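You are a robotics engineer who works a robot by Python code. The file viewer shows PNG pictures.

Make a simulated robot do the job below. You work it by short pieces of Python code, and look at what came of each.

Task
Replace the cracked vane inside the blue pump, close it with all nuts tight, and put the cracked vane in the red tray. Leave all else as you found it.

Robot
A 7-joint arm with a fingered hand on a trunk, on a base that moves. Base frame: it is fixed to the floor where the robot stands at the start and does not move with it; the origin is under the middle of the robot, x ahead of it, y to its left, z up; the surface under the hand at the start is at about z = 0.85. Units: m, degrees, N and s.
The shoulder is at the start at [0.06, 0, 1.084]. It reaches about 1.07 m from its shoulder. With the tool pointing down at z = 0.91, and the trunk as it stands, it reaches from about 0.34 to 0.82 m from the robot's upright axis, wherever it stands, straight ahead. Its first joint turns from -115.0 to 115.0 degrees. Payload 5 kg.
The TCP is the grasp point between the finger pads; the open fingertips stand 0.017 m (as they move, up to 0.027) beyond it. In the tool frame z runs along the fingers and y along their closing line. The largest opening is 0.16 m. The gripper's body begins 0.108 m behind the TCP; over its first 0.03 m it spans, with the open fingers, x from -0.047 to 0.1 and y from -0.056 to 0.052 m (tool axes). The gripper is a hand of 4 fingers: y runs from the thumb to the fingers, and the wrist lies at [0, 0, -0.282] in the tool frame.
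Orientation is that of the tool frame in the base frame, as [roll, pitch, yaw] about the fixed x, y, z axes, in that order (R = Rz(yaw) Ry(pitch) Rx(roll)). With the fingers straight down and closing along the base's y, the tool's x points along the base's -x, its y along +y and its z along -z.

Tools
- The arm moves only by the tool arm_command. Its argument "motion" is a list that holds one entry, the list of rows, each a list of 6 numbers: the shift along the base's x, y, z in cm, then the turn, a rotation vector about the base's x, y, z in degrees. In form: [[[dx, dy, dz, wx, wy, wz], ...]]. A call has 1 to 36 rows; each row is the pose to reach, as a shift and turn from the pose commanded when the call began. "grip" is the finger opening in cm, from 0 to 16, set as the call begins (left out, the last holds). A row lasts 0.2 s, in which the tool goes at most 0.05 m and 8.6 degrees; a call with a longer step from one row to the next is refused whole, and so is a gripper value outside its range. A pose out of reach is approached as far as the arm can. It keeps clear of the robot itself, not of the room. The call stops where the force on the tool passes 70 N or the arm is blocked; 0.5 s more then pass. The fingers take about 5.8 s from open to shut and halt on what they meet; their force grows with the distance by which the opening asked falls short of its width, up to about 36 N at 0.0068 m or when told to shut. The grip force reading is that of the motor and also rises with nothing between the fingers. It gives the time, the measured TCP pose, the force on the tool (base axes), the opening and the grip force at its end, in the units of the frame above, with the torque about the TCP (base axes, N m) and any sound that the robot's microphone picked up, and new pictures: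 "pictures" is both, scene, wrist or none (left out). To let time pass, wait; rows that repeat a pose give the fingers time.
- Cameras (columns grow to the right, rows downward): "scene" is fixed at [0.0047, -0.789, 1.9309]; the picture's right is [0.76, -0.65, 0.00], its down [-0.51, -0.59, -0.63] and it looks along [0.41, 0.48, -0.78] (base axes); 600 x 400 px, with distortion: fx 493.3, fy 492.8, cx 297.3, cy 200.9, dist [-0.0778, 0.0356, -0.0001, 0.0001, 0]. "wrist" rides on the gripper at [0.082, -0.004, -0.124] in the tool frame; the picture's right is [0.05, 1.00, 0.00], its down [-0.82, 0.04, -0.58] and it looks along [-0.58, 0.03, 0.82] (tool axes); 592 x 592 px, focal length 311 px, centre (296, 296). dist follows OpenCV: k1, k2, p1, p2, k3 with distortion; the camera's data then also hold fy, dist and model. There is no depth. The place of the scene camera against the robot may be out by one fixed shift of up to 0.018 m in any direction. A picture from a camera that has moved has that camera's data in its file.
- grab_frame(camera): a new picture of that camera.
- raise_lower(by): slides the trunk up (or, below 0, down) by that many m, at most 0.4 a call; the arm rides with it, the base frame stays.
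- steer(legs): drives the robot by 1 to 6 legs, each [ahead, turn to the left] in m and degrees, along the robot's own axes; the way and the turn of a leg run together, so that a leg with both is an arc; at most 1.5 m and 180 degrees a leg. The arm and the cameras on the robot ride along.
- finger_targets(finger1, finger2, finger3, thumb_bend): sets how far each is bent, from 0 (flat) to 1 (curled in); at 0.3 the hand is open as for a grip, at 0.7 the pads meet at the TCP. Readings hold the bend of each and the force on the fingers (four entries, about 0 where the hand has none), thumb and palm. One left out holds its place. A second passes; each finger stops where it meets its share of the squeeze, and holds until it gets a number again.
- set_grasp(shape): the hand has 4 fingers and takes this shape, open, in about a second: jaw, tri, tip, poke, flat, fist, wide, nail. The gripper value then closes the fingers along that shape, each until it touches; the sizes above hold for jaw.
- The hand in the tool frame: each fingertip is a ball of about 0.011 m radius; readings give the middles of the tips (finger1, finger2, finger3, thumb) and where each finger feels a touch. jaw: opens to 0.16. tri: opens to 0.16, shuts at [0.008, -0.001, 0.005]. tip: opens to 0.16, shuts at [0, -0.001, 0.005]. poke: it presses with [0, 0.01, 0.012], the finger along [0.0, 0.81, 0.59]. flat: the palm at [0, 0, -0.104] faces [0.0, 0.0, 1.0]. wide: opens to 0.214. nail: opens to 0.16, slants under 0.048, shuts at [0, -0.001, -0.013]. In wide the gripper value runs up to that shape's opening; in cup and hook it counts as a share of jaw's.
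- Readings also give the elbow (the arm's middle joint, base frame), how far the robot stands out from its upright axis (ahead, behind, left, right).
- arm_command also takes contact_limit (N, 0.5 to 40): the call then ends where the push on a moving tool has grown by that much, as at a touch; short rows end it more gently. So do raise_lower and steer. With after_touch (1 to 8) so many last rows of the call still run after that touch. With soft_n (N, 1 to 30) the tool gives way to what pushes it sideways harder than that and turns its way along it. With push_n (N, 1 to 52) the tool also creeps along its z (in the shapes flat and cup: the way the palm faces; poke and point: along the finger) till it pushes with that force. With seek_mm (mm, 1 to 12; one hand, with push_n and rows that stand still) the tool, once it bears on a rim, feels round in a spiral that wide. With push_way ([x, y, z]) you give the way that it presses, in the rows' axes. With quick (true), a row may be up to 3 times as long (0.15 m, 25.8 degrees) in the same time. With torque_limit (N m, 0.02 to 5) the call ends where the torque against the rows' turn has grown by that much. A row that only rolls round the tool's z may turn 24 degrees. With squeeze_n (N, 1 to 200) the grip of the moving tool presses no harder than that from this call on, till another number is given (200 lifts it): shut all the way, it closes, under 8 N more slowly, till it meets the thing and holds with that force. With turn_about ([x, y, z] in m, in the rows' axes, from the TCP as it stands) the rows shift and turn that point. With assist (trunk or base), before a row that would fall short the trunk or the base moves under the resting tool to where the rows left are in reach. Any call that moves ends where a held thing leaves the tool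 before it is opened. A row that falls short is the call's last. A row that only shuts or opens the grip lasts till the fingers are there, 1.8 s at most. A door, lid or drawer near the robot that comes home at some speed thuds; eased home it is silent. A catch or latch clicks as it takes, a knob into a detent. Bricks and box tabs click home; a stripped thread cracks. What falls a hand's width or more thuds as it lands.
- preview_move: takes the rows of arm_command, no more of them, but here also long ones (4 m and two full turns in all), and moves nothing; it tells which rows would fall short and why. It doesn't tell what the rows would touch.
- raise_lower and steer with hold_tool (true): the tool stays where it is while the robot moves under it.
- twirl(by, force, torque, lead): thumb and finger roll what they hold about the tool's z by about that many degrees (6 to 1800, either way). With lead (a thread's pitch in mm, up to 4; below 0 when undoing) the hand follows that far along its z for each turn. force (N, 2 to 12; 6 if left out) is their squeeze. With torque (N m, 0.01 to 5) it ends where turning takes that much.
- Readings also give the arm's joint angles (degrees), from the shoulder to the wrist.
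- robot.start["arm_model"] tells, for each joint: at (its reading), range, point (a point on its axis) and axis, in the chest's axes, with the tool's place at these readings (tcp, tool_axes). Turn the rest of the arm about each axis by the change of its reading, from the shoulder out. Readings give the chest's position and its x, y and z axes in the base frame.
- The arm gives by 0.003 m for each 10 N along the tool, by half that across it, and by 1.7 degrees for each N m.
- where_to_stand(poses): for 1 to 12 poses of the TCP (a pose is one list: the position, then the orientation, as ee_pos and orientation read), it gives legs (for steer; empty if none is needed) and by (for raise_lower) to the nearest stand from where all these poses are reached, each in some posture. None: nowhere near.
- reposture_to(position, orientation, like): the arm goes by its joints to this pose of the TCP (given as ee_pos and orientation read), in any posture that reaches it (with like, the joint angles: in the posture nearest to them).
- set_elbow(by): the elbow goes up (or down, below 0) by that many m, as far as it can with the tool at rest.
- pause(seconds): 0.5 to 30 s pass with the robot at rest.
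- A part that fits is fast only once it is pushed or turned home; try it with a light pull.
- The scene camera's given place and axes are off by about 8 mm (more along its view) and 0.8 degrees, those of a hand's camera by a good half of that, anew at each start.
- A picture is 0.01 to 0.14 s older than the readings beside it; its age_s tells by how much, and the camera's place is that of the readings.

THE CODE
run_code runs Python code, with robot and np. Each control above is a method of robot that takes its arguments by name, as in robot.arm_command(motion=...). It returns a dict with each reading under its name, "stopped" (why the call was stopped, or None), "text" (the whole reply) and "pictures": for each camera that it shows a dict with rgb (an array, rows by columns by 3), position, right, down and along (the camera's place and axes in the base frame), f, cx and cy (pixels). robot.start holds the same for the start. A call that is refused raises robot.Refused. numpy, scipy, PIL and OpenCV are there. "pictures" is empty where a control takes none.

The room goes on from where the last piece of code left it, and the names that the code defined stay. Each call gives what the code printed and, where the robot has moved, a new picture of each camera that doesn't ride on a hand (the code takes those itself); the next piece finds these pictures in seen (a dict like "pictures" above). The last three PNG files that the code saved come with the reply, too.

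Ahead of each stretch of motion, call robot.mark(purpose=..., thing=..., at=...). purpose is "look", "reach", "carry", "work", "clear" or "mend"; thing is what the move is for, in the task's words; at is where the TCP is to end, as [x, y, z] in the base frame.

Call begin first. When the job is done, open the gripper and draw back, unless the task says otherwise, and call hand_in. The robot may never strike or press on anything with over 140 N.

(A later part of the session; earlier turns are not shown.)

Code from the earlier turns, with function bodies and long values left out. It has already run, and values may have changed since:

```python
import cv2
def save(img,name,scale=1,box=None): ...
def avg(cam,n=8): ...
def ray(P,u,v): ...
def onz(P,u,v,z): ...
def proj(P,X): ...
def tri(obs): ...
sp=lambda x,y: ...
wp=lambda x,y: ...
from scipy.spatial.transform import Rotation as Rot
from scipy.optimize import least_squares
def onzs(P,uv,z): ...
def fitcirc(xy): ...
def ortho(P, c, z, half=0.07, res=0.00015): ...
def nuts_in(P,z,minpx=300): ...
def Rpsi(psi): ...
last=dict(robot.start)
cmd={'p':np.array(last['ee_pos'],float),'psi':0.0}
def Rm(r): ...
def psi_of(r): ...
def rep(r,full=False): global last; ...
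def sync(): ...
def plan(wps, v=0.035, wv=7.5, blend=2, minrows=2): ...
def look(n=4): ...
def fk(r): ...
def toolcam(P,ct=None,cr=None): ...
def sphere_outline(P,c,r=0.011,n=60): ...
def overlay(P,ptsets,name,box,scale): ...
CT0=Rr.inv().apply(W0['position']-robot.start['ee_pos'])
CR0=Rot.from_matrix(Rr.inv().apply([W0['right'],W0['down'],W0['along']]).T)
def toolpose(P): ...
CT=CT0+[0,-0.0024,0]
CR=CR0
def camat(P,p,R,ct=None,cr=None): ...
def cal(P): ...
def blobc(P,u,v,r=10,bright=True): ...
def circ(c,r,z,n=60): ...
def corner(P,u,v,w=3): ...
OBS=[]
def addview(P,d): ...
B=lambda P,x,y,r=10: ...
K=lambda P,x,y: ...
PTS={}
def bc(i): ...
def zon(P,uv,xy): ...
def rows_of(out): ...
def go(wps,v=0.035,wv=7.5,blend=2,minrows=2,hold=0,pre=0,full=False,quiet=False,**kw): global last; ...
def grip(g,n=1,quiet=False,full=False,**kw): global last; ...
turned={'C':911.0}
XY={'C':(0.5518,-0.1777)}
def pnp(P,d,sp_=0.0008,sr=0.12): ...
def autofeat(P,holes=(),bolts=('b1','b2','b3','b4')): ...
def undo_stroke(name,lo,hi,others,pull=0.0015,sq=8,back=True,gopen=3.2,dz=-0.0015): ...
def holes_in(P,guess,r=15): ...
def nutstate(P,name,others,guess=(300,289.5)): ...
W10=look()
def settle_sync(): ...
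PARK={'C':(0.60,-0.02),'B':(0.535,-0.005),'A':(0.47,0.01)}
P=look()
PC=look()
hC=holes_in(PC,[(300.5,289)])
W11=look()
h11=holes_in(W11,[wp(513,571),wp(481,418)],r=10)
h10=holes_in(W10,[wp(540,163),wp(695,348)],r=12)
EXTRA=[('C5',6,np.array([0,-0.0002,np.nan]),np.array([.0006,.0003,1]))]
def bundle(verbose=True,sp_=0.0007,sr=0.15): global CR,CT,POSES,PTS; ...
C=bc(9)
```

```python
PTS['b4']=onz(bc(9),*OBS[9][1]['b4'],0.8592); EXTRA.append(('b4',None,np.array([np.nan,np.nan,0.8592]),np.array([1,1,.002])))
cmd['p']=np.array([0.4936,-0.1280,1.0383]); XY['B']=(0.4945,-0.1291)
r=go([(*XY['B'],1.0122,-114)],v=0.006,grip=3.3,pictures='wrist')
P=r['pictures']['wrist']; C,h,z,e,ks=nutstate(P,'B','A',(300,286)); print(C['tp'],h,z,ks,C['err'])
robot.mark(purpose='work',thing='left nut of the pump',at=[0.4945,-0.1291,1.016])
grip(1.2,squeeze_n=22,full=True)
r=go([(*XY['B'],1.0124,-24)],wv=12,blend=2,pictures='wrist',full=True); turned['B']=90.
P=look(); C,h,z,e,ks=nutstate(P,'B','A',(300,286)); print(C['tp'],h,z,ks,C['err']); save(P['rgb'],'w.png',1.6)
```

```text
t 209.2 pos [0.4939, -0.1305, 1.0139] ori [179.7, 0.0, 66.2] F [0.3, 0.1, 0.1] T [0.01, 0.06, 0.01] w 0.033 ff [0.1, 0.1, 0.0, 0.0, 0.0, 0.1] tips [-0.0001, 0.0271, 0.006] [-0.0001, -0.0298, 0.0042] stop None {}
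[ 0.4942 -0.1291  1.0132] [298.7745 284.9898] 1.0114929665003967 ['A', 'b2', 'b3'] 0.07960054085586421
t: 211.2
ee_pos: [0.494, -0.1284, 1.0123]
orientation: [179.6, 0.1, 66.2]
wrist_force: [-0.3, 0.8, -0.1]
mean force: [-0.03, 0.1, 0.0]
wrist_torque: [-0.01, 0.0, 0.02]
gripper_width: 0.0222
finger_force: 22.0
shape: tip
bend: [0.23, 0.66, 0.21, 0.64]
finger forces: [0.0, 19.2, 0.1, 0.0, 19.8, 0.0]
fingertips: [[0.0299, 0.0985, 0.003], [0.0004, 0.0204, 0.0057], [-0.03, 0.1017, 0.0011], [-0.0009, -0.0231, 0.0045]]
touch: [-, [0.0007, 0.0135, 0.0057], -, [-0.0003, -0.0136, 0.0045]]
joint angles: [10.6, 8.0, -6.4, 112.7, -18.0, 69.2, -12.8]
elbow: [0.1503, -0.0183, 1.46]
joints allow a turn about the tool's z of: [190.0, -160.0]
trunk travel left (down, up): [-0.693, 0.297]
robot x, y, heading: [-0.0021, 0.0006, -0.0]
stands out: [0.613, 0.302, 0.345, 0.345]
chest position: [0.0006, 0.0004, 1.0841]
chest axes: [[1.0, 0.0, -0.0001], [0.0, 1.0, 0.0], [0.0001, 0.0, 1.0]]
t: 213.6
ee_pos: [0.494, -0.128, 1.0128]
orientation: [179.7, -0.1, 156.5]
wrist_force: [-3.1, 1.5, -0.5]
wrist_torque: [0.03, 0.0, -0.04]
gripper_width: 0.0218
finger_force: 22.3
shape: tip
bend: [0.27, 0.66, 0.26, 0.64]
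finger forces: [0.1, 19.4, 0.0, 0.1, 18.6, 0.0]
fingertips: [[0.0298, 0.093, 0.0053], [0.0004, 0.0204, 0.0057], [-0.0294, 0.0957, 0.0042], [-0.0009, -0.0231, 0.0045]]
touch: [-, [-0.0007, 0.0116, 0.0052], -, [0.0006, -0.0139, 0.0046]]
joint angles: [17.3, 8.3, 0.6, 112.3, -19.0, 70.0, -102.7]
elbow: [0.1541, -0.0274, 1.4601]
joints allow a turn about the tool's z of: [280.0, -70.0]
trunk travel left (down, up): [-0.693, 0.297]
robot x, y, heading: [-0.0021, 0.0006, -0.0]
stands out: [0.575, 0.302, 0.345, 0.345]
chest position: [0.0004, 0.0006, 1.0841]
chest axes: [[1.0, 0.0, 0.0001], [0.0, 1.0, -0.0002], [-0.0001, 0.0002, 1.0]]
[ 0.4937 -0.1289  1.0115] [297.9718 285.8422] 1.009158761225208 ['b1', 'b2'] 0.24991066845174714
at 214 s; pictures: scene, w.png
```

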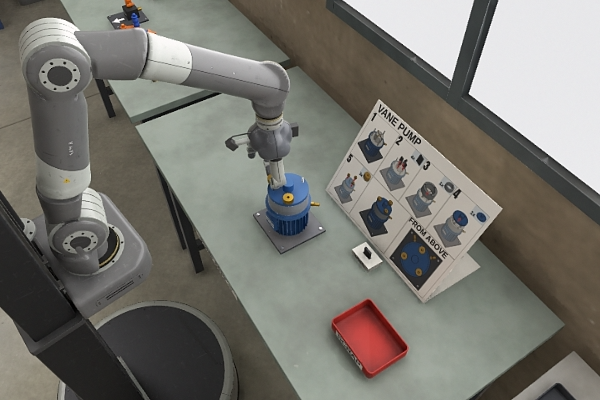

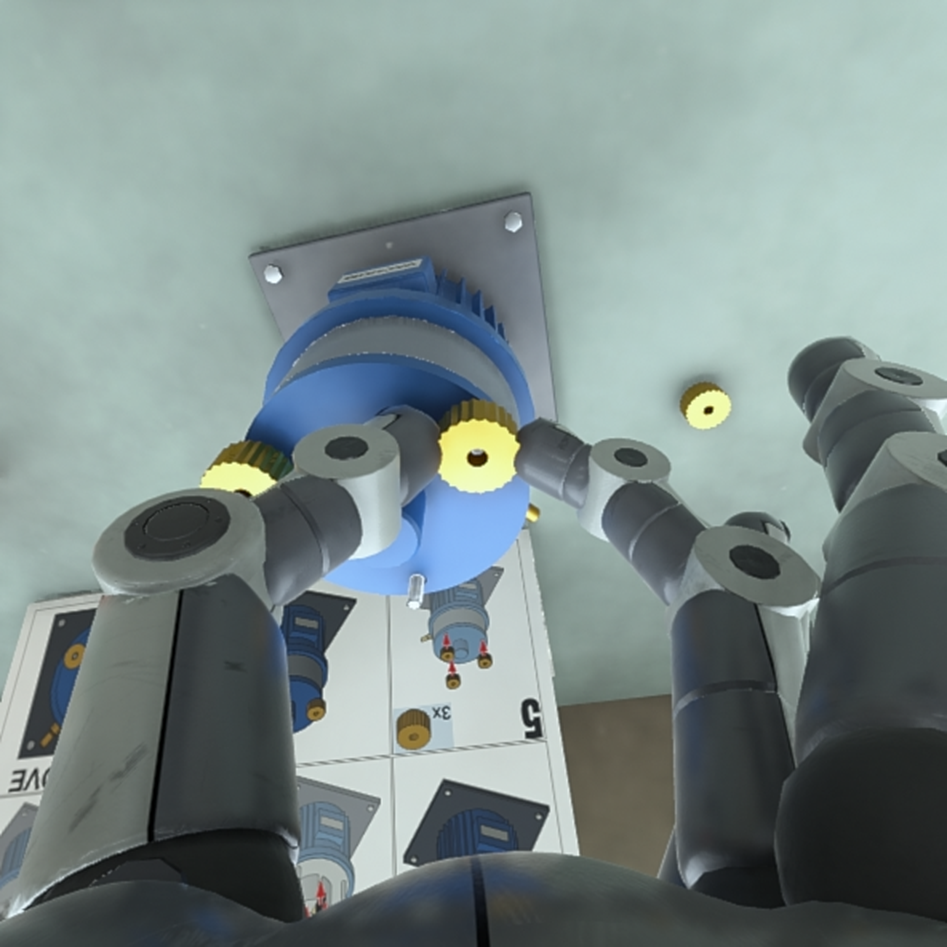

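```python
REF={}
def setref(name,P,d,extra):
    C=pnp(P,d); uv=[d[k] for k in d]+[np.array(e[:2]) for e in extra]; X=[onz(C,*d[k],PTS[k][2]) for k in d]+[onz(C,*e) for e in extra]
    h=holes_in(P,[(299,287)])[0]; z=PTS[name][2]+turned[name]/360e3
    REF[name]=dict(P=P,uv=np.array(uv),X=np.array(X),xy=onz(C,*h,z)[:2])
def track(name,P):
    R=REF[name]; g0=cv2.cvtColor(R['P']['rgb'],cv2.COLOR_RGB2GRAY).astype(np.float32); g1=cv2.cvtColor(P['rgb'],cv2.COLOR_RGB2GRAY).astype(np.float32); d={}
    up=lambda a:cv2.resize(a,None,fx=8,fy=8,interpolation=cv2.INTER_CUBIC)
    for i,(u,v) in enumerate(R['uv']):
        a,b=int(round(u)),int(round(v)); m=cv2.matchTemplate(up(g1[b-15:b+16,a-15:a+16]),up(g0[b-8:b+9,a-8:a+9]),cv2.TM_CCOEFF_NORMED); _,s,_,l=cv2.minMaxLoc(m)
        if s>0.85: PTS['_%d'%i]=R['X'][i]; d['_%d'%i]=np.array([u+l[0]/8-7,v+l[1]/8-7])
    C=pnp(P,d); h=holes_in(P,[(299.5,288)])[0]; z,e=zon(C,h,R['xy']); return C,h,(z-PTS[name][2])*1e3,len(d)
def undo_stroke(name,lo,hi,pull=0.0,sq=8,gopen=3.2,dz=0.0):
    xy=XY[name]; z=max(1.0112+dz+turned[name]/360e3,1.0124)
    go([(*xy,z,lo)],wv=22,blend=1,pre=1,grip=gopen,quiet=True); f0=max(last['finger forces'])
    g=grip(1.6,squeeze_n=sq,quiet=True); turned[name]+=hi-lo
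    r=go([(*xy,z+(hi-lo)/360e3+pull,hi)],wv=22,blend=1,quiet=True,pictures='wrist')
    C,h,rise,n=track(name,r['pictures']['wrist'])
    print(name,turned[name],'t',r['t'],'free',f0,'F',r['wrist_force'],'Tz',r['wrist_torque'][2],'w',r['gripper_width'],r['finger forces'][:5],'tool',C['tp'],'hole',h.round(1),'rise %.2f exp %.2f'%(rise,turned[name]/360),n,round(C['err'],2))
    return r,rise
PTS['sC']=np.array([*PTS['C'][:2],1.0061])
d=autofeat(P,'',('b1','b2')); print(proj(cal(P),PTS['sC'])*1.6); d['sC']=np.array(wp(415,604))
setref('B',P,d,[(*wp(225,462),1.0114),(*wp(533,513),0.97)])
XY['B']=(0.4942,-0.1289)
for i in range(6):
    r,rise=undo_stroke('B',-114,-24)
    if r['stopped']: break
save(r['pictures']['wrist']['rgb'],'w.png',4,(110,190,400,400))
```

```text
[[412.3635 605.5717]]
B 180.0 t 219.2 free 0.0 F [1.4, 2.0, 0.2] Tz -0.02 w 0.0236 [0.0, 6.8, 0.0, 0.0, 5.0] tool [ 0.4939 -0.1302  1.0134] hole [299.8 284.5] rise 0.45 exp 0.50 5 0.35
B 270.0 t 224.8 free 0.1 F [2.2, 2.3, 0.8] Tz -0.05 w 0.0226 [0.0, 7.6, 0.0, 0.0, 4.7] tool [ 0.4937 -0.1303  1.0139] hole [299.5 284.3] rise 0.44 exp 0.75 5 0.06
B 360.0 t 230.1 free 0.1 F [1.4, 0.7, 0.9] Tz -0.04 w 0.0223 [0.1, 7.3, 0.0, 0.0, 5.6] tool [ 0.4942 -0.1298  1.0136] hole [298.1 284.7] rise 0.95 exp 1.00 5 0.17
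B 450.0 t 235.8 free 0.1 F [-0.9, 0.7, 0.1] Tz -0.04 w 0.021 [0.0, 7.3, 0.0, 0.0, 6.3] tool [ 0.4941 -0.13    1.0136] hole [299.1 285.1] rise 1.19 exp 1.25 5 0.18
B 540.0 t 241.1 free 0.1 F [-1.2, 2.3, 0.9] Tz 0.0 w 0.0216 [0.0, 7.7, 0.0, 0.0, 5.8] tool [ 0.4934 -0.1298  1.0136] hole [298.9 286.3] rise 1.21 exp 1.50 5 0.15
B 630.0 t 246.5 free 0.1 F [-0.6, -0.1, 0.9] Tz 0.0 w 0.022 [0.0, 6.3, 0.1, 0.0, 6.4] tool [ 0.4942 -0.1297  1.0138] hole [298.6 285.4] rise 1.61 exp 1.75 5 0.27
at 247 s; pictures: scene, w.png
```

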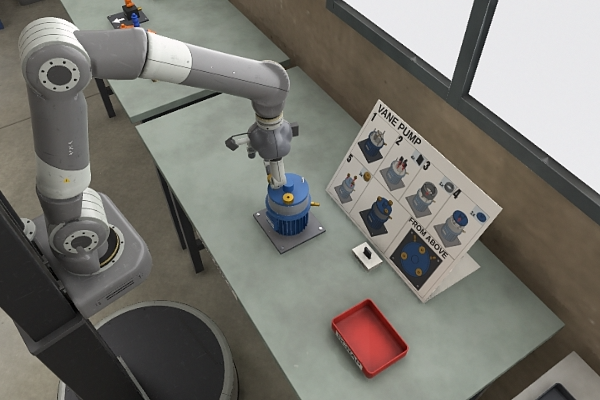

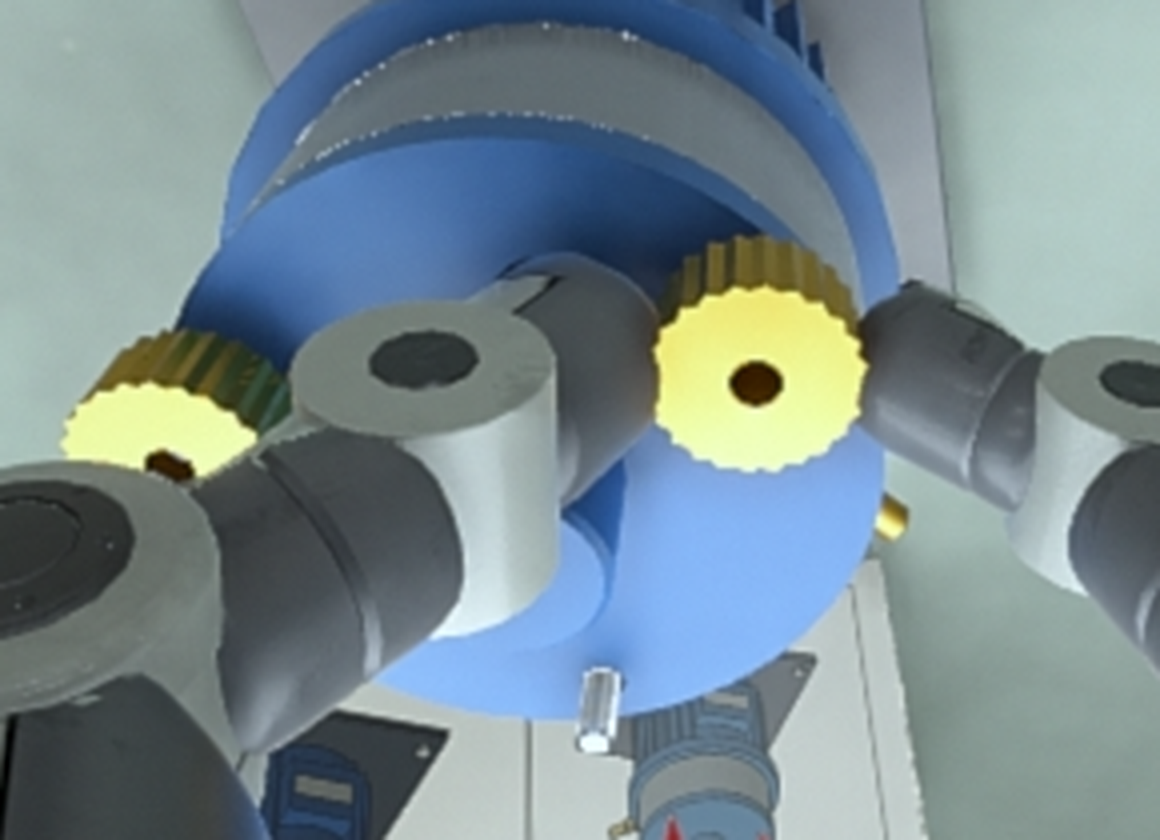

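```python
XY['B']=(0.4942,-0.1285)
while turned['B']<1440:
    r,rise=undo_stroke('B',-114,-24,dz=-0.001)
    if r['stopped'] or abs(rise-turned['B']/360)>0.8: break
else:
    r,rise=undo_stroke('B',-114,-24,dz=-0.001,pull=0.002)
save(r['pictures']['wrist']['rgb'],'w.png',4,(110,190,400,400))
```

```text
B 720.0 t 251.9 free 0.1 F [-0.8, 0.5, 0.3] Tz -0.01 w 0.0214 [0.0, 7.0, 0.0, 0.1, 7.1] tool [ 0.4934 -0.1297  1.0135] hole [298.8 287.4] rise 1.95 exp 2.00 5 0.14
B 810.0 t 257.5 free 0.1 F [-1.2, 1.2, -0.8] Tz -0.03 w 0.0231 [0.0, 6.0, 0.0, 0.0, 6.0] tool [ 0.4937 -0.1298  1.0134] hole [299.  287.1] rise 2.10 exp 2.25 5 0.22
B 900.0 t 262.8 free 0.1 F [-2.3, 0.1, -0.7] Tz 0.01 w 0.0216 [0.1, 7.4, 0.0, 0.0, 7.4] tool [ 0.4935 -0.1298  1.0141] hole [298.9 286.9] rise 2.39 exp 2.50 5 0.15
B 990.0 t 268.2 free 0.1 F [-0.3, 0.2, 0.5] Tz 0.01 w 0.0222 [0.0, 6.1, 0.1, 0.0, 6.3] tool [ 0.4939 -0.1299  1.0144] hole [299.2 286.2] rise 2.61 exp 2.75 5 0.21
B 1080.0 t 273.7 free 0.0 F [-0.9, 1.3, -0.5] Tz -0.03 w 0.021 [0.0, 7.3, 0.0, 0.0, 6.5] tool [ 0.4934 -0.1293  1.0142] hole [298.1 287.9] rise 2.92 exp 3.00 5 0.15
B 1170.0 t 279.0 free 0.1 F [-0.9, 0.1, -0.3] Tz -0.03 w 0.0214 [0.0, 6.8, 0.0, 0.0, 7.4] tool [ 0.4934 -0.1296  1.0145] hole [298.6 287.8] rise 3.21 exp 3.25 5 0.15
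B 1260.0 t 284.3 free 0.0 F [-3.3, 0.5, 0.7] Tz -0.01 w 0.0232 [0.0, 6.0, 0.0, 0.0, 6.1] tool [ 0.4937 -0.1297  1.0147] hole [298.4 287. ] rise 3.28 exp 3.50 5 0.2
B 1350.0 t 289.7 free 0.1 F [-1.2, -0.7, -0.3] Tz 0.02 w 0.0207 [0.0, 7.0, 0.1, 0.0, 7.2] tool [ 0.4936 -0.1295  1.0151] hole [298.1 287.1] rise 3.43 exp 3.75 5 0.15
B 1440.0 t 295.1 free 0.1 F [-1.3, 0.2, -0.6] Tz -0.03 w 0.0208 [0.0, 7.1, 0.0, 0.1, 7.2] tool [ 0.494  -0.1296  1.0154] hole [298.1 286.4] rise 3.76 exp 4.00 5 0.21
B 1530.0 t 300.6 free 0.1 F [-0.5, -0.1, -1.2] Tz 0.04 w 0.0211 [0.1, 6.9, 0.0, 0.1, 7.0] tool [ 0.4945 -0.1294  1.0173] hole [298.9 286.9] rise 6.72 exp 4.25 4 0.64
at 301 s; pictures: scene, w.png
```

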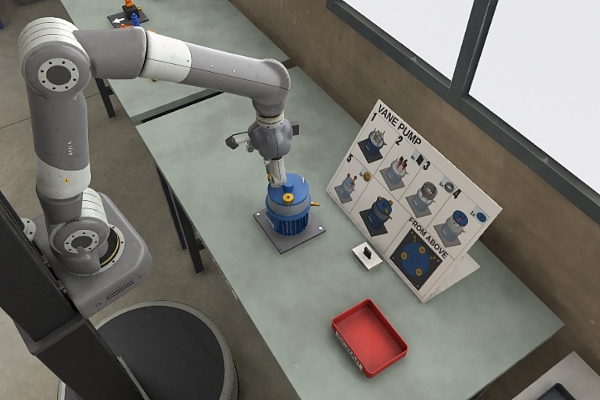

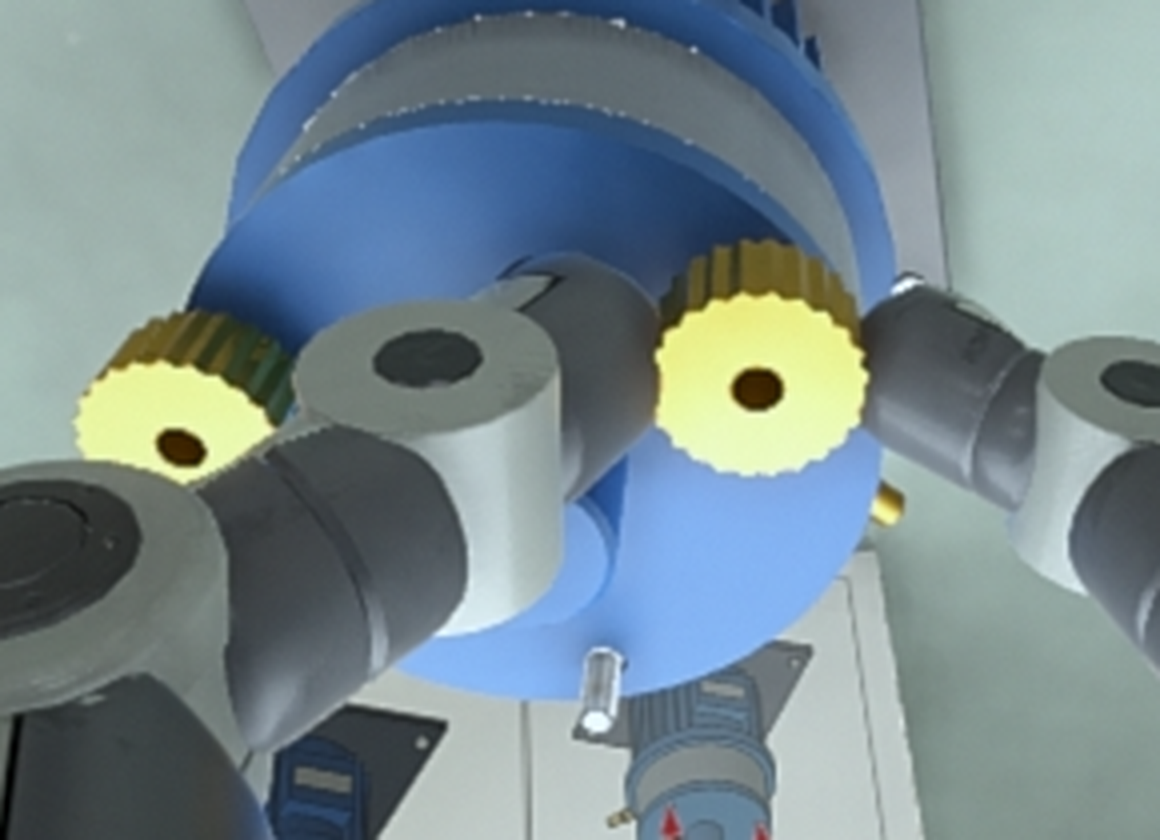

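```python
PARKED={}
def park_nut(name,psi_park,via=None):
    robot.mark(purpose='carry',thing=NM[name],at=[*PARK[name],0.868])
    r=go([(*XY[name],1.04,cmd['psi'])],v=0.005,blend=2,pictures='wrist')
    h=holes_in(r['pictures']['wrist'],[(300,287)])[0]; print('held',h)
    assert r['gripper_width']>0.018 and r['finger_force']>4 and h[1]>283
    wps=(via or [])+[(*PARK[name],1.02,psi_park),(*PARK[name],0.876,psi_park)]
    go(wps,v=0.03,wv=8)
    go([(*PARK[name],0.862,psi_park)],v=0.0015,blend=1,contact_limit=2.5)
    cmd['p']=np.array([*PARK[name],cmd['p'][2]]); cmd['psi']=float(psi_park)
    robot.mark(purpose='clear',thing=NM[name],at=[*PARK[name],0.95])
    grip(3.6); P=look(); h=holes_in(P,[(300,286)])[0]; p=toolpose(P)[0]; print(p,h); PARKED[name]=(P,h)
    cmd['p'][2]=(cmd['p'][2]+p[2])/2
NM={'A':'near nut of the pump','B':'left nut of the pump','C':'far nut of the pump'}
PARKED['C']=(PC,hC[0])
park_nut('B',-24)
XY['A']=(0.4818,-0.2022)
robot.mark(purpose='reach',thing=NM['A'],at=[*XY['A'],1.013])
go([(*PARK['B'],0.97,-35),(0.515,-0.07,1.065,-85),(*XY['A'],1.06,-174),(*XY['A'],1.038,-174)],v=0.035,wv=8)
W12=look(); save(W12['rgb'],'w.png',1.6); print(toolpose(W12)[0])
```

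```text
t 302.5 pos [0.4927, -0.1278, 1.0412] ori [179.5, -0.1, 156.2] F [-0.4, -0.1, -0.8] T [0.03, 0.0, 0.01] w 0.0211 ff [0.0, 7.0, 0.0, 0.1, 7.0, 0.0] tips [-0.0002, 0.0207, 0.0057] [0.0007, -0.0233, 0.0041] stop None {}
held [298.9568 286.7227]
t 305.3 pos [0.5339, -0.0051, 0.8788] ori [-180.0, 0.2, 156.0] F [0.4, -1.1, -0.9] T [0.02, -0.02, -0.02] w 0.0211 ff [0.1, 6.9, 0.0, 0.0, 6.9, 0.1] tips [-0.0002, 0.0207, 0.0057] [0.0007, -0.0233, 0.0041] stop None {}
t 307.8 pos [0.5359, -0.0066, 0.8694] ori [179.9, 0.2, 156.0] F [-0.6, -0.2, 1.1] T [0.03, -0.02, -0.04] w 0.0212 ff [0.0, 8.4, 0.1, 0.0, 7.2, 0.0] tips [-0.0002, 0.0207, 0.0057] [0.0004, -0.0221, 0.0041] stop stopped in row 10: the force on the tool changed by as much as was asked; the commanded pose now lies on the row's line, as far along as the tool got {}
t 309.3 pos [0.5359, -0.0067, 0.8694] ori [179.9, 0.2, 156.0] F [-0.7, 0.2, -0.6] T [0.03, 0.03, -0.01] w 0.0384 ff [0.0, 0.2, 0.0, 0.1, 0.1, 0.0] tips [0.0004, 0.0302, 0.0057] [0.0, -0.0305, 0.0036] stop None {}
[ 0.5363 -0.0068  0.8681] [298.7077 286.134 ]
t 309.9 pos [0.535, -0.0058, 0.8793] ori [179.9, 0.2, 155.0] F [-0.4, 0.6, 0.5] T [0.01, 0.01, 0.02] w 0.0354 ff [0.1, 0.1, 0.0, 0.1, 0.0, 0.0] tips [0.0007, 0.0284, 0.0059] [0.0002, -0.03, 0.004] stop stopped in row 2: the held thing left the tool; the commanded pose is now the measured one {}
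[ 0.5355 -0.0071  0.8788]
at 310 s; pictures: scene, w.png
```

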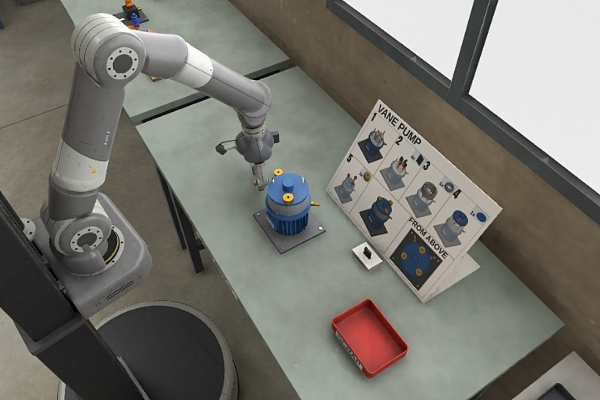

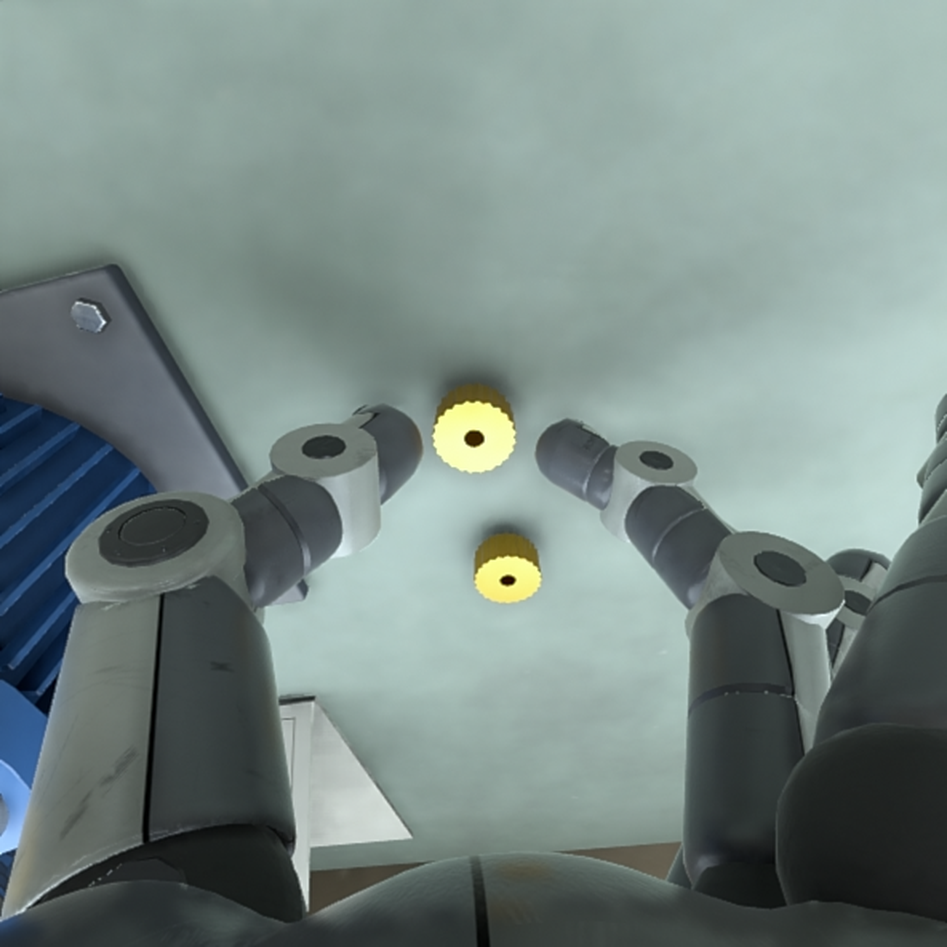

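```python
settle_sync(); print(cmd)
r=go([(*PARK['B'],0.97,-35),(0.515,-0.07,1.065,-85),(*XY['A'],1.06,-174),(*XY['A'],1.038,-174)],v=0.035,wv=8)
W12=look(); save(W12['rgb'],'w.png',1.6); print(toolpose(W12)[0])
```

```text
{'p': array([ 0.5353, -0.0064,  0.879 ]), 'psi': np.float64(-24.999650934504043), 'tilt': None}
t 315.1 pos [0.4818, -0.2022, 1.0388] ori [180.0, 0.3, 6.3] F [0.2, 0.0, 1.3] T [0.0, 0.03, 0.0] w 0.0358 ff [0.0, 0.0, 0.0, 0.0, 0.0, 0.0] tips [0.0007, 0.0284, 0.0059] [-0.0004, -0.0311, 0.0035] stop None {}
[ 0.4831 -0.2016  1.0391]
at 315 s; pictures: scene, w.png
```

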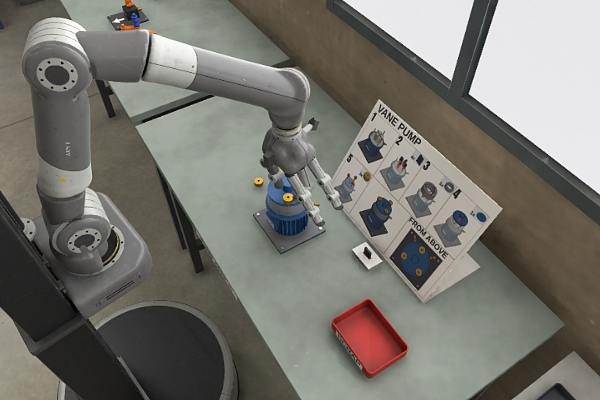

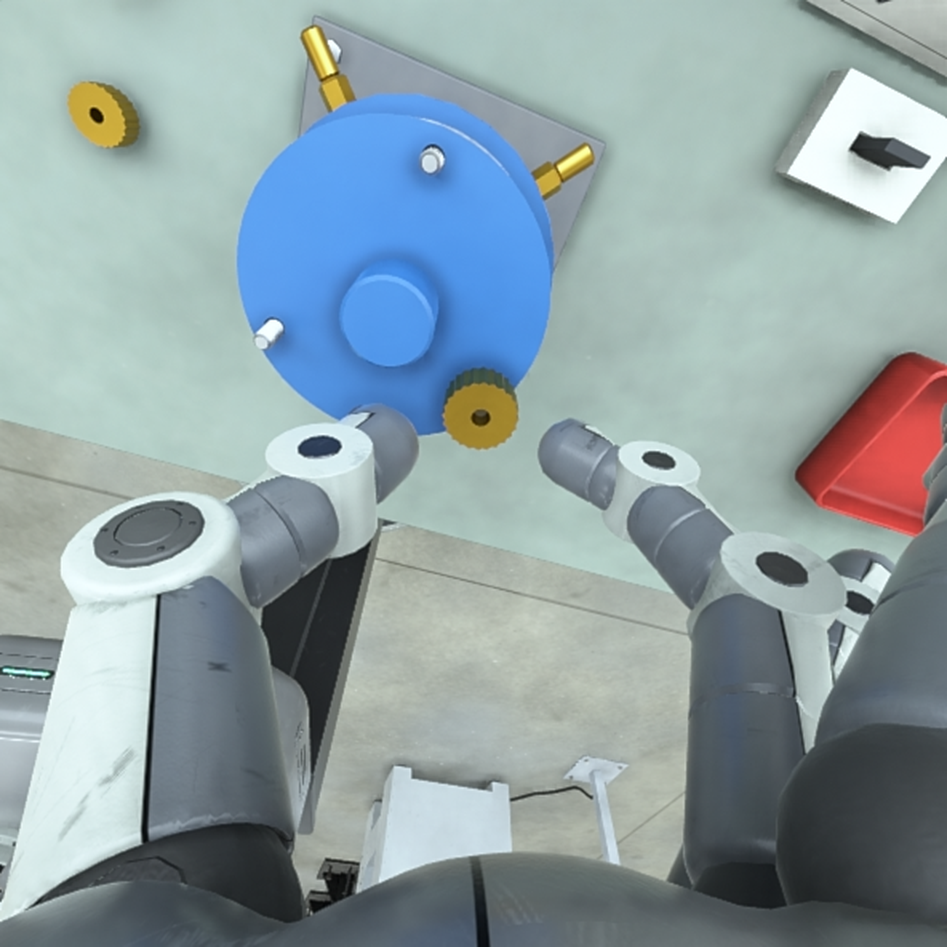

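```python
h12=holes_in(W12,[wp(480,417)],r=10)
addview(W12,dict(A=h12[0],c3=K(W12,315,15),c4=K(W12,606,143),h3=K(W12,851,69),h1=K(W12,787,175),h2=K(W12,895,223),sC=np.array(wp(430,162))))
OBS[9][1]['sC']=np.array((220+468/6-.5,170+486/6-.5))
bundle(); print(POSES[-1][0],cmd)
XY['A']=tuple(PTS['A'][:2]); cmd['p']=(cmd['p']+POSES[-1][0])/2
r=go([(*XY['A'],1.0118,-174)],v=0.006,grip=3.3,pictures='wrist')
print(holes_in(r['pictures']['wrist'],[(300,286)]))
robot.mark(purpose='work',thing=NM['A'],at=[*XY['A'],1.016])
g=grip(1.2,squeeze_n=22); print(g['touch'])
r=go([(*XY['A'],1.012,-84)],wv=12,blend=2); turned['A']=90.
P=look(); print(holes_in(P,[(300,286)])); save(P['rgb'],'w.png',1.6)
```

```text
handeye [-1.4818 -1.6676  1.9883  0.4924  0.0464 -0.3312] sd [0.584  0.4673 3.9435 0.1061 0.1858 0.258 ] rms 0.24071051145478908 max 1.401896259099544
pose corr rms [0.5248 0.6363 0.5056 0.0662 0.0575 0.1701]
A [ 0.482  -0.2026  1.0107] [0.46 0.43 3.99]
B [ 0.4946 -0.1292  1.0104] [0.41 0.42 3.98]
C [ 0.5518 -0.1768  1.0106] [0.62 0.35 4.09]
C5 [ 0.552 -0.177  1.013] [0.37 0.33 3.99]
b1 [ 0.4407 -0.223   0.8588] [0.71 0.69 4.3 ]
b2 [ 0.4621 -0.0963  0.8587] [0.66 0.67 4.31]
b3 [ 0.579  -0.1163  0.8588] [0.75 0.57 4.67]
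b4 [ 0.5573 -0.243   0.8594] [1.21 0.59 1.98]
c1 [ 0.4283 -0.2322  0.8516] [0.85 1.01 5.  ]
c2 [ 0.4537 -0.0844  0.8547] [0.74 0.76 4.34]
c3 [ 0.5907 -0.1079  0.8552] [0.66 0.6  4.35]
c4 [ 0.5657 -0.2547  0.8557] [0.69 0.68 4.45]
h1 [ 0.5685 -0.3474  0.864 ] [1.11 1.34 4.43]
h2 [ 0.5568 -0.4157  0.8646] [1.45 2.03 4.57]
h3 [ 0.6123 -0.355   0.8633] [1.32 1.48 4.47]
sC [ 0.5523 -0.1767  1.0046] [0.38 0.36 4.08]
[ 0.4827 -0.2015  1.0386] {'p': array([ 0.4818, -0.2022,  1.038 ]), 'psi': np.float64(-174.0), 'tilt': None}
t 317.1 pos [0.4825, -0.2031, 1.0127] ori [180.0, 0.2, 5.9] F [0.2, -0.3, -0.1] T [0.0, 0.02, -0.03] w 0.0334 ff [0.0, 0.0, 0.0, 0.1, 0.3, 0.0] tips [0.0001, 0.0267, 0.0055] [0.0008, -0.0288, 0.0042] stop None {}
[[298.4822 288.1178]]
t 318.2 pos [0.4827, -0.2024, 1.0118] ori [180.0, 0.2, 5.9] F [0.6, 1.2, -0.9] T [0.01, -0.03, 0.05] w 0.0251 ff [0.0, 17.9, 0.1, 0.0, 18.6, 0.1] tips [-0.0003, 0.0199, 0.0044] [-0.0002, -0.0233, 0.0026] stop None {}
[None, [-0.0007, 0.0132, 0.0053], None, [-0.0005, -0.014, 0.0045]]
t 320.5 pos [0.4827, -0.2013, 1.0125] ori [179.8, -0.1, 96.0] F [-0.2, 4.4, -0.1] T [0.01, -0.02, -0.01] w 0.0245 ff [0.1, 17.5, 0.1, 0.0, 18.3, 0.0] tips [-0.0003, 0.0199, 0.0044] [-0.0002, -0.0233, 0.0026] stop None {}
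[[298.6091 288.5895]]
at 320 s; pictures: scene, w.png
```

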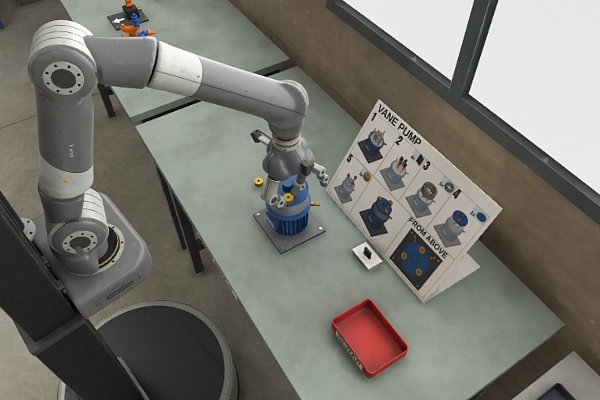

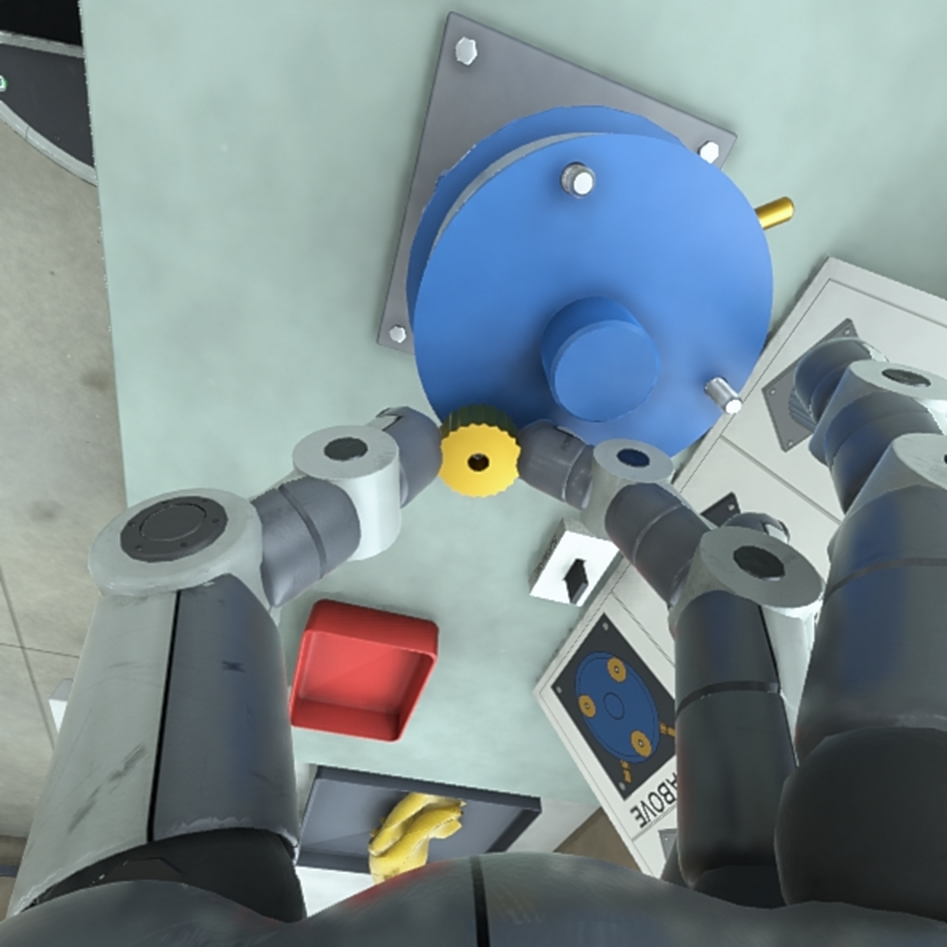

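```python
W13=P
d=dict(b2=B(P,466,50,12),b1=B(P,398,333,8),sC=np.array(wp(733,406)),sB=np.array(wp(583,183)))
PTS['sB']=np.array([*PTS['B'][:2],PTS['sC'][2]])
setref('A',P,d,[(*wp(785,208),0.945)])
XY['A']=(0.4820,-0.2020)
while turned['A']<1440:
    r,rise=undo_stroke('A',-174,-84,dz=0.0008)
    if r['stopped'] or abs(rise-turned['A']/360)>0.8: break
else:
    r,rise=undo_stroke('A',-174,-84,dz=0.0008,pull=0.002)
save(r['pictures']['wrist']['rgb'],'w.png',4,(200,90,490,340))
```

```text
A 180.0 t 325.6 free 0.1 F [-1.9, -0.4, 0.5] Tz -0.02 w 0.0221 [0.0, 5.6, 0.1, 0.0, 7.0] tool [ 0.4818 -0.2021  1.0126] hole [298.8 287.3] rise 0.58 exp 0.50 5 0.17
A 270.0 t 331.1 free 0.3 F [0.6, -0.7, -1.0] Tz -0.05 w 0.0216 [0.0, 6.4, 0.0, 0.1, 6.2] tool [ 0.4821 -0.2023  1.0123] hole [298.6 287.5] rise 0.85 exp 0.75 5 0.15
A 360.0 t 336.7 free 0.1 F [-0.8, 0.3, 0.1] Tz -0.06 w 0.0211 [0.0, 6.4, 0.0, 0.1, 7.2] tool [ 0.482  -0.2021  1.0126] hole [298.7 287.6] rise 0.92 exp 1.00 5 0.19
A 450.0 t 341.9 free 0.1 F [-2.7, -1.1, -0.1] Tz -0.07 w 0.0204 [0.1, 6.3, 0.0, 0.0, 9.0] tool [ 0.4817 -0.202   1.0125] hole [299.3 288.2] rise 1.17 exp 1.25 5 0.17
A 540.0 t 347.8 free 0.1 F [-0.7, 0.2, 0.3] Tz -0.04 w 0.0225 [0.0, 6.4, 0.1, 0.1, 7.3] tool [ 0.4817 -0.2024  1.0132] hole [299.1 287. ] rise 1.46 exp 1.50 5 0.22
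A 630.0 t 353.3 free 0.1 F [-1.5, -1.5, 0.2] Tz -0.04 w 0.0221 [0.0, 6.2, 0.1, 0.0, 7.2] tool [ 0.4819 -0.2017  1.013 ] hole [298.6 288.8] rise 1.76 exp 1.75 5 0.16
A 720.0 t 358.8 free 0.1 F [-1.4, -0.5, -0.5] Tz -0.05 w 0.0209 [0.0, 6.6, 0.0, 0.0, 8.1] tool [ 0.482  -0.2018  1.013 ] hole [298.5 289. ] rise 2.01 exp 2.00 5 0.09
A 810.0 t 364.1 free 0.1 F [-1.8, -2.3, -0.5] Tz -0.03 w 0.0219 [0.0, 5.7, 0.1, 0.0, 8.0] tool [ 0.4821 -0.202   1.0131] hole [298.4 288.7] rise 2.21 exp 2.25 5 0.2
A 900.0 t 369.4 free 0.1 F [-2.3, 1.0, -0.2] Tz -0.04 w 0.0226 [0.1, 5.3, 0.0, 0.0, 7.7] tool [ 0.4821 -0.2025  1.0135] hole [298.7 287.8] rise 2.61 exp 2.50 5 0.11
A 990.0 t 374.8 free 0.1 F [-2.9, -1.2, -0.1] Tz -0.05 w 0.0214 [0.0, 5.5, 0.1, 0.0, 8.6] tool [ 0.4824 -0.2023  1.0138] hole [297.8 288. ] rise 2.73 exp 2.75 5 0.28
A 1080.0 t 380.1 free 0.1 F [-3.0, -0.9, 0.1] Tz -0.04 w 0.0228 [0.1, 5.1, 0.1, 0.0, 7.4] tool [ 0.4819 -0.202   1.0141] hole [299.  288.3] rise 2.95 exp 3.00 5 0.17
A 1170.0 t 385.8 free 0.1 F [-2.9, 0.8, -0.5] Tz -0.03 w 0.0224 [0.0, 5.2, 0.0, 0.0, 8.0] tool [ 0.4819 -0.2021  1.0143] hole [298.9 288.4] rise 3.18 exp 3.25 5 0.17
A 1260.0 t 391.9 free 0.1 F [-2.9, -2.3, -0.3] Tz 0.0 w 0.0217 [0.0, 6.2, 0.1, 0.0, 8.7] tool [ 0.482  -0.2024  1.015 ] hole [298.9 287.4] rise 3.65 exp 3.50 5 0.12
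A 1350.0 t 397.3 free 0.1 F [-1.3, 0.1, 0.0] Tz -0.01 w 0.0233 [0.1, 5.8, 0.0, 0.0, 6.8] tool [ 0.4816 -0.2021  1.015 ] hole [299.4 288.3] rise 3.80 exp 3.75 5 0.23
A 1440.0 t 402.6 free 0.1 F [-2.0, -1.9, 0.2] Tz -0.05 w 0.0224 [0.0, 5.9, 0.0, 0.1, 7.5] tool [ 0.4825 -0.2019  1.0158] hole [297.4 287.6] rise 3.94 exp 4.00 5 0.2
A 1530.0 t 408.0 free 0.1 F [0.0, -0.3, -0.1] Tz 0.04 w 0.0217 [0.1, 6.8, 0.1, 0.1, 6.8] tool [ 0.4824 -0.2019  1.0183] hole [299.5 287.8] rise 6.67 exp 4.25 4 0.14
at 408 s; pictures: scene, w.png
```

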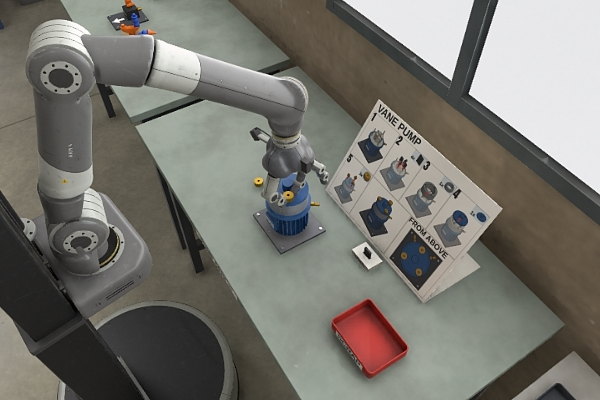

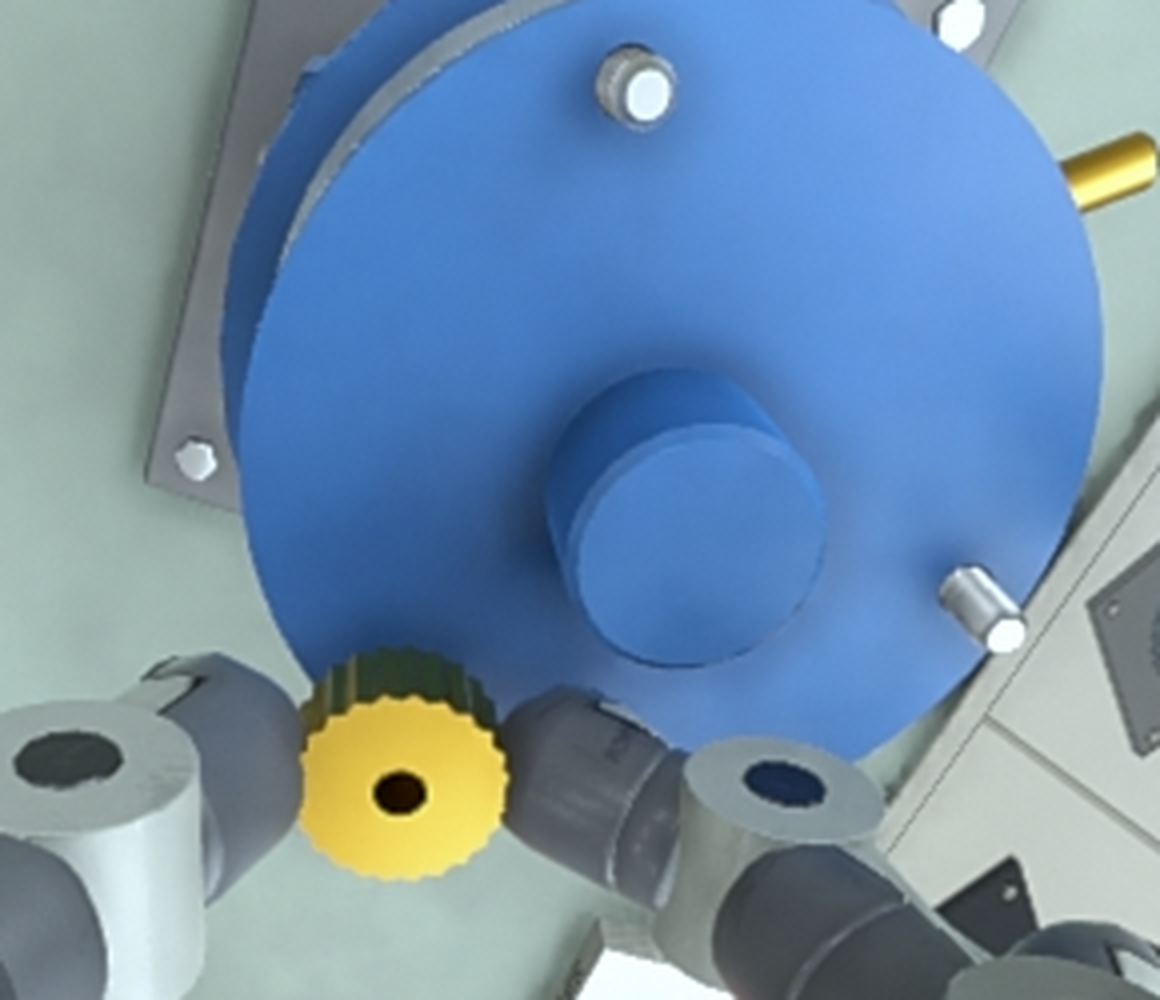

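```python
park_nut('A',-40,via=[(0.475,-0.08,1.05,-55)])
CEN=(PTS['A']+PTS['B']+PTS['C5'])[:2]/3; print(CEN)
robot.mark(purpose='reach',thing='pump cover by its knob',at=[*CEN,1.014])
def gof(wps,**kw):
    r=go(wps,**kw)
    if r['stopped'] and 'held thing left' in r['stopped']:
        settle_sync(); r=go(wps,**kw)
    return r
gof([(*PARK['A'],0.97,-35),(0.49,-0.06,1.06,-20),(*CEN,1.06,-10),(*CEN,1.045,-10)],v=0.035,wv=8,grip=4.0)
W14=look(); save(W14['rgb'],'w.png',1.6); print(toolpose(W14)[0])
```

```text
t 409.7 pos [0.4808, -0.2019, 1.0424] ori [179.8, 0.4, 96.1] F [-0.2, -0.4, -0.2] T [-0.02, 0.02, -0.02] w 0.0217 ff [0.1, 6.7, 0.0, 0.0, 6.8, 0.1] tips [0.0003, 0.0209, 0.0057] [0.0004, -0.0234, 0.0039] stop None {}
held [299.5639 287.9102]
t 413.0 pos [0.471, 0.0115, 0.8768] ori [-179.8, 0.1, 140.1] F [0.0, -0.1, -0.6] T [0.01, -0.01, 0.02] w 0.0217 ff [0.0, 6.8, 0.1, 0.1, 6.8, 0.1] tips [0.0003, 0.0209, 0.0057] [0.0004, -0.0234, 0.0039] stop None {}
t 415.4 pos [0.4696, 0.0114, 0.8685] ori [-179.9, 0.2, 140.1] F [-0.3, 0.2, 0.7] T [-0.01, 0.02, -0.01] w 0.0218 ff [0.1, 7.4, 0.0, 0.1, 8.6, 0.0] tips [0.0003, 0.0209, 0.0057] [0.0004, -0.0234, 0.0039] stop stopped in row 9: the force on the tool changed by as much as was asked; the commanded pose now lies on the row's line, as far along as the tool got {}
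t 416.9 pos [0.4695, 0.0114, 0.8684] ori [-179.9, 0.2, 140.1] F [-0.2, 0.1, 0.5] T [0.03, -0.01, -0.01] w 0.0352 ff [0.0, 0.0, 0.1, 0.1, 0.0, 0.0] tips [0.0, 0.025, 0.0055] [0.0, -0.0304, 0.0046] stop None {}
[0.4704 0.0102 0.8679] [298.9558 287.3056]
[ 0.5095 -0.1696]
t 420.2 pos [0.511, -0.1706, 1.0445] ori [179.7, 0.2, 170.1] F [-0.5, 0.9, 0.1] T [-0.04, 0.0, 0.0] w 0.0406 ff [0.0, 0.0, 0.0, 0.0, 0.0, 0.0] tips [0.0001, 0.031, 0.006] [-0.0005, -0.0329, 0.0036] stop None {}
[ 0.5137 -0.1714  1.0437]
at 420 s; pictures: scene, w.png
```

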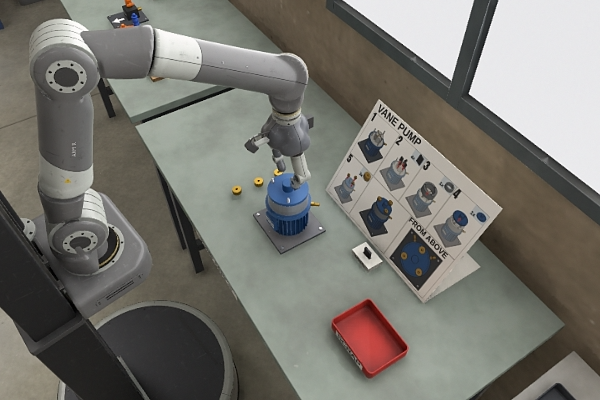

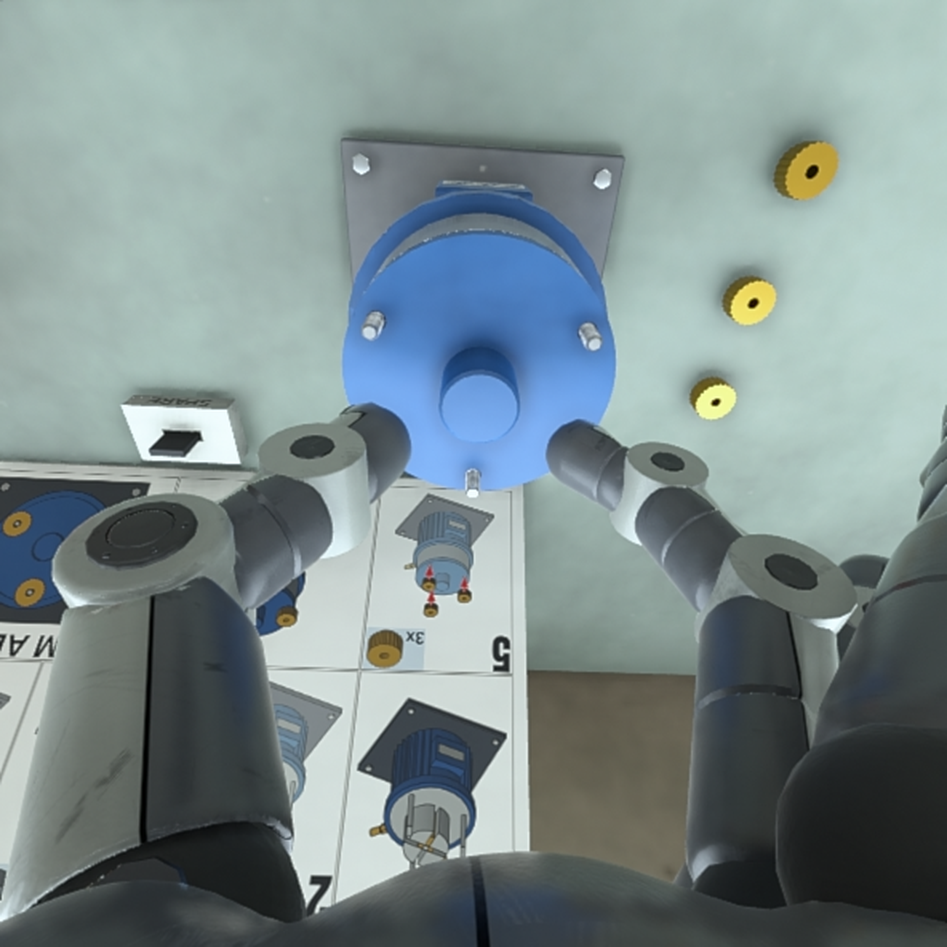

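```python
P=W14
addview(W13,dict(b2=B(W13,466,50,12),b1=B(W13,398,333,8),sC=np.array(wp(733,406)),sB=np.array(wp(583,183)),c2=K(W13,450,12),c3=K(W13,737,135),c1=K(W13,377,343),h2=K(W13,529,594)))
addview(W14,dict(b1=B(P,361,164),b2=B(P,602,179),sA=np.array(wp(370,332)),sB=np.array(wp(594,343)),sC=np.array(wp(472,492)),c1=K(P,341,139),c2=K(P,624,156),h2=K(P,121,404),h1=K(P,228,409),h3=K(P,240,464)))
OBS[10][1]['sB']=np.array(wp(261,342))
bundle(); print(POSES[-1][0],cmd)
C=bc(len(OBS)-1); CEN=(PTS['A']+PTS['B']+PTS['C5'])[:2]/3; print(CEN)
overlay(C,[proj(C,circ(CEN,.0505,0.9945,150)),proj(C,circ(CEN,.013,1.0145)),proj(C,circ(CEN,.013,0.9945)),proj(C,[[*PTS[k][:2],PTS['sC'][2]] for k in('A','B','C5')])],'a.png',(200,105,400,320),5)
```

```text
handeye [-1.6688 -1.8533  2.0537  0.5356  0.1493 -0.5055] sd [0.5251 0.4463 3.9557 0.093  0.1805 0.2504] rms 0.23796168105308568 max 1.4129544896296125
pose corr rms [0.6671 0.7413 0.4736 0.0727 0.0627 0.2798]
A [ 0.4824 -0.2029  1.0111] [0.41 0.4  3.99]
B [ 0.4946 -0.1296  1.0108] [0.37 0.4  3.99]
C [ 0.5519 -0.1769  1.0108] [0.62 0.35 4.1 ]
C5 [ 0.552  -0.1771  1.0133] [0.36 0.33 4.  ]
b1 [ 0.4412 -0.2233  0.8595] [0.63 0.64 4.24]
b2 [ 0.462  -0.097   0.8597] [0.6  0.63 4.27]
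b3 [ 0.5787 -0.1165  0.8595] [0.75 0.56 4.64]
b4 [ 0.5577 -0.243   0.8594] [1.19 0.57 1.98]
c1 [ 0.4294 -0.2318  0.856 ] [0.71 0.81 4.45]
c2 [ 0.4537 -0.0851  0.8559] [0.67 0.71 4.3 ]
c3 [ 0.5903 -0.1081  0.8559] [0.66 0.59 4.3 ]
c4 [ 0.5661 -0.2546  0.8558] [0.67 0.65 4.41]
h1 [ 0.5694 -0.3475  0.8636] [1.08 1.26 4.37]
h2 [ 0.5581 -0.4163  0.8637] [1.4  1.85 4.45]
h3 [ 0.6132 -0.3548  0.8632] [1.27 1.39 4.4 ]
sB [ 0.4945 -0.1296  1.0059] [0.4  0.44 4.02]
sC [ 0.5522 -0.1768  1.0051] [0.36 0.33 4.02]
[ 0.512  -0.1703  1.0441] {'p': array([ 0.5095, -0.1696,  1.045 ]), 'psi': np.float64(-10.0), 'tilt': None}
[ 0.5097 -0.1699]
at 420 s; pictures: a.png
```

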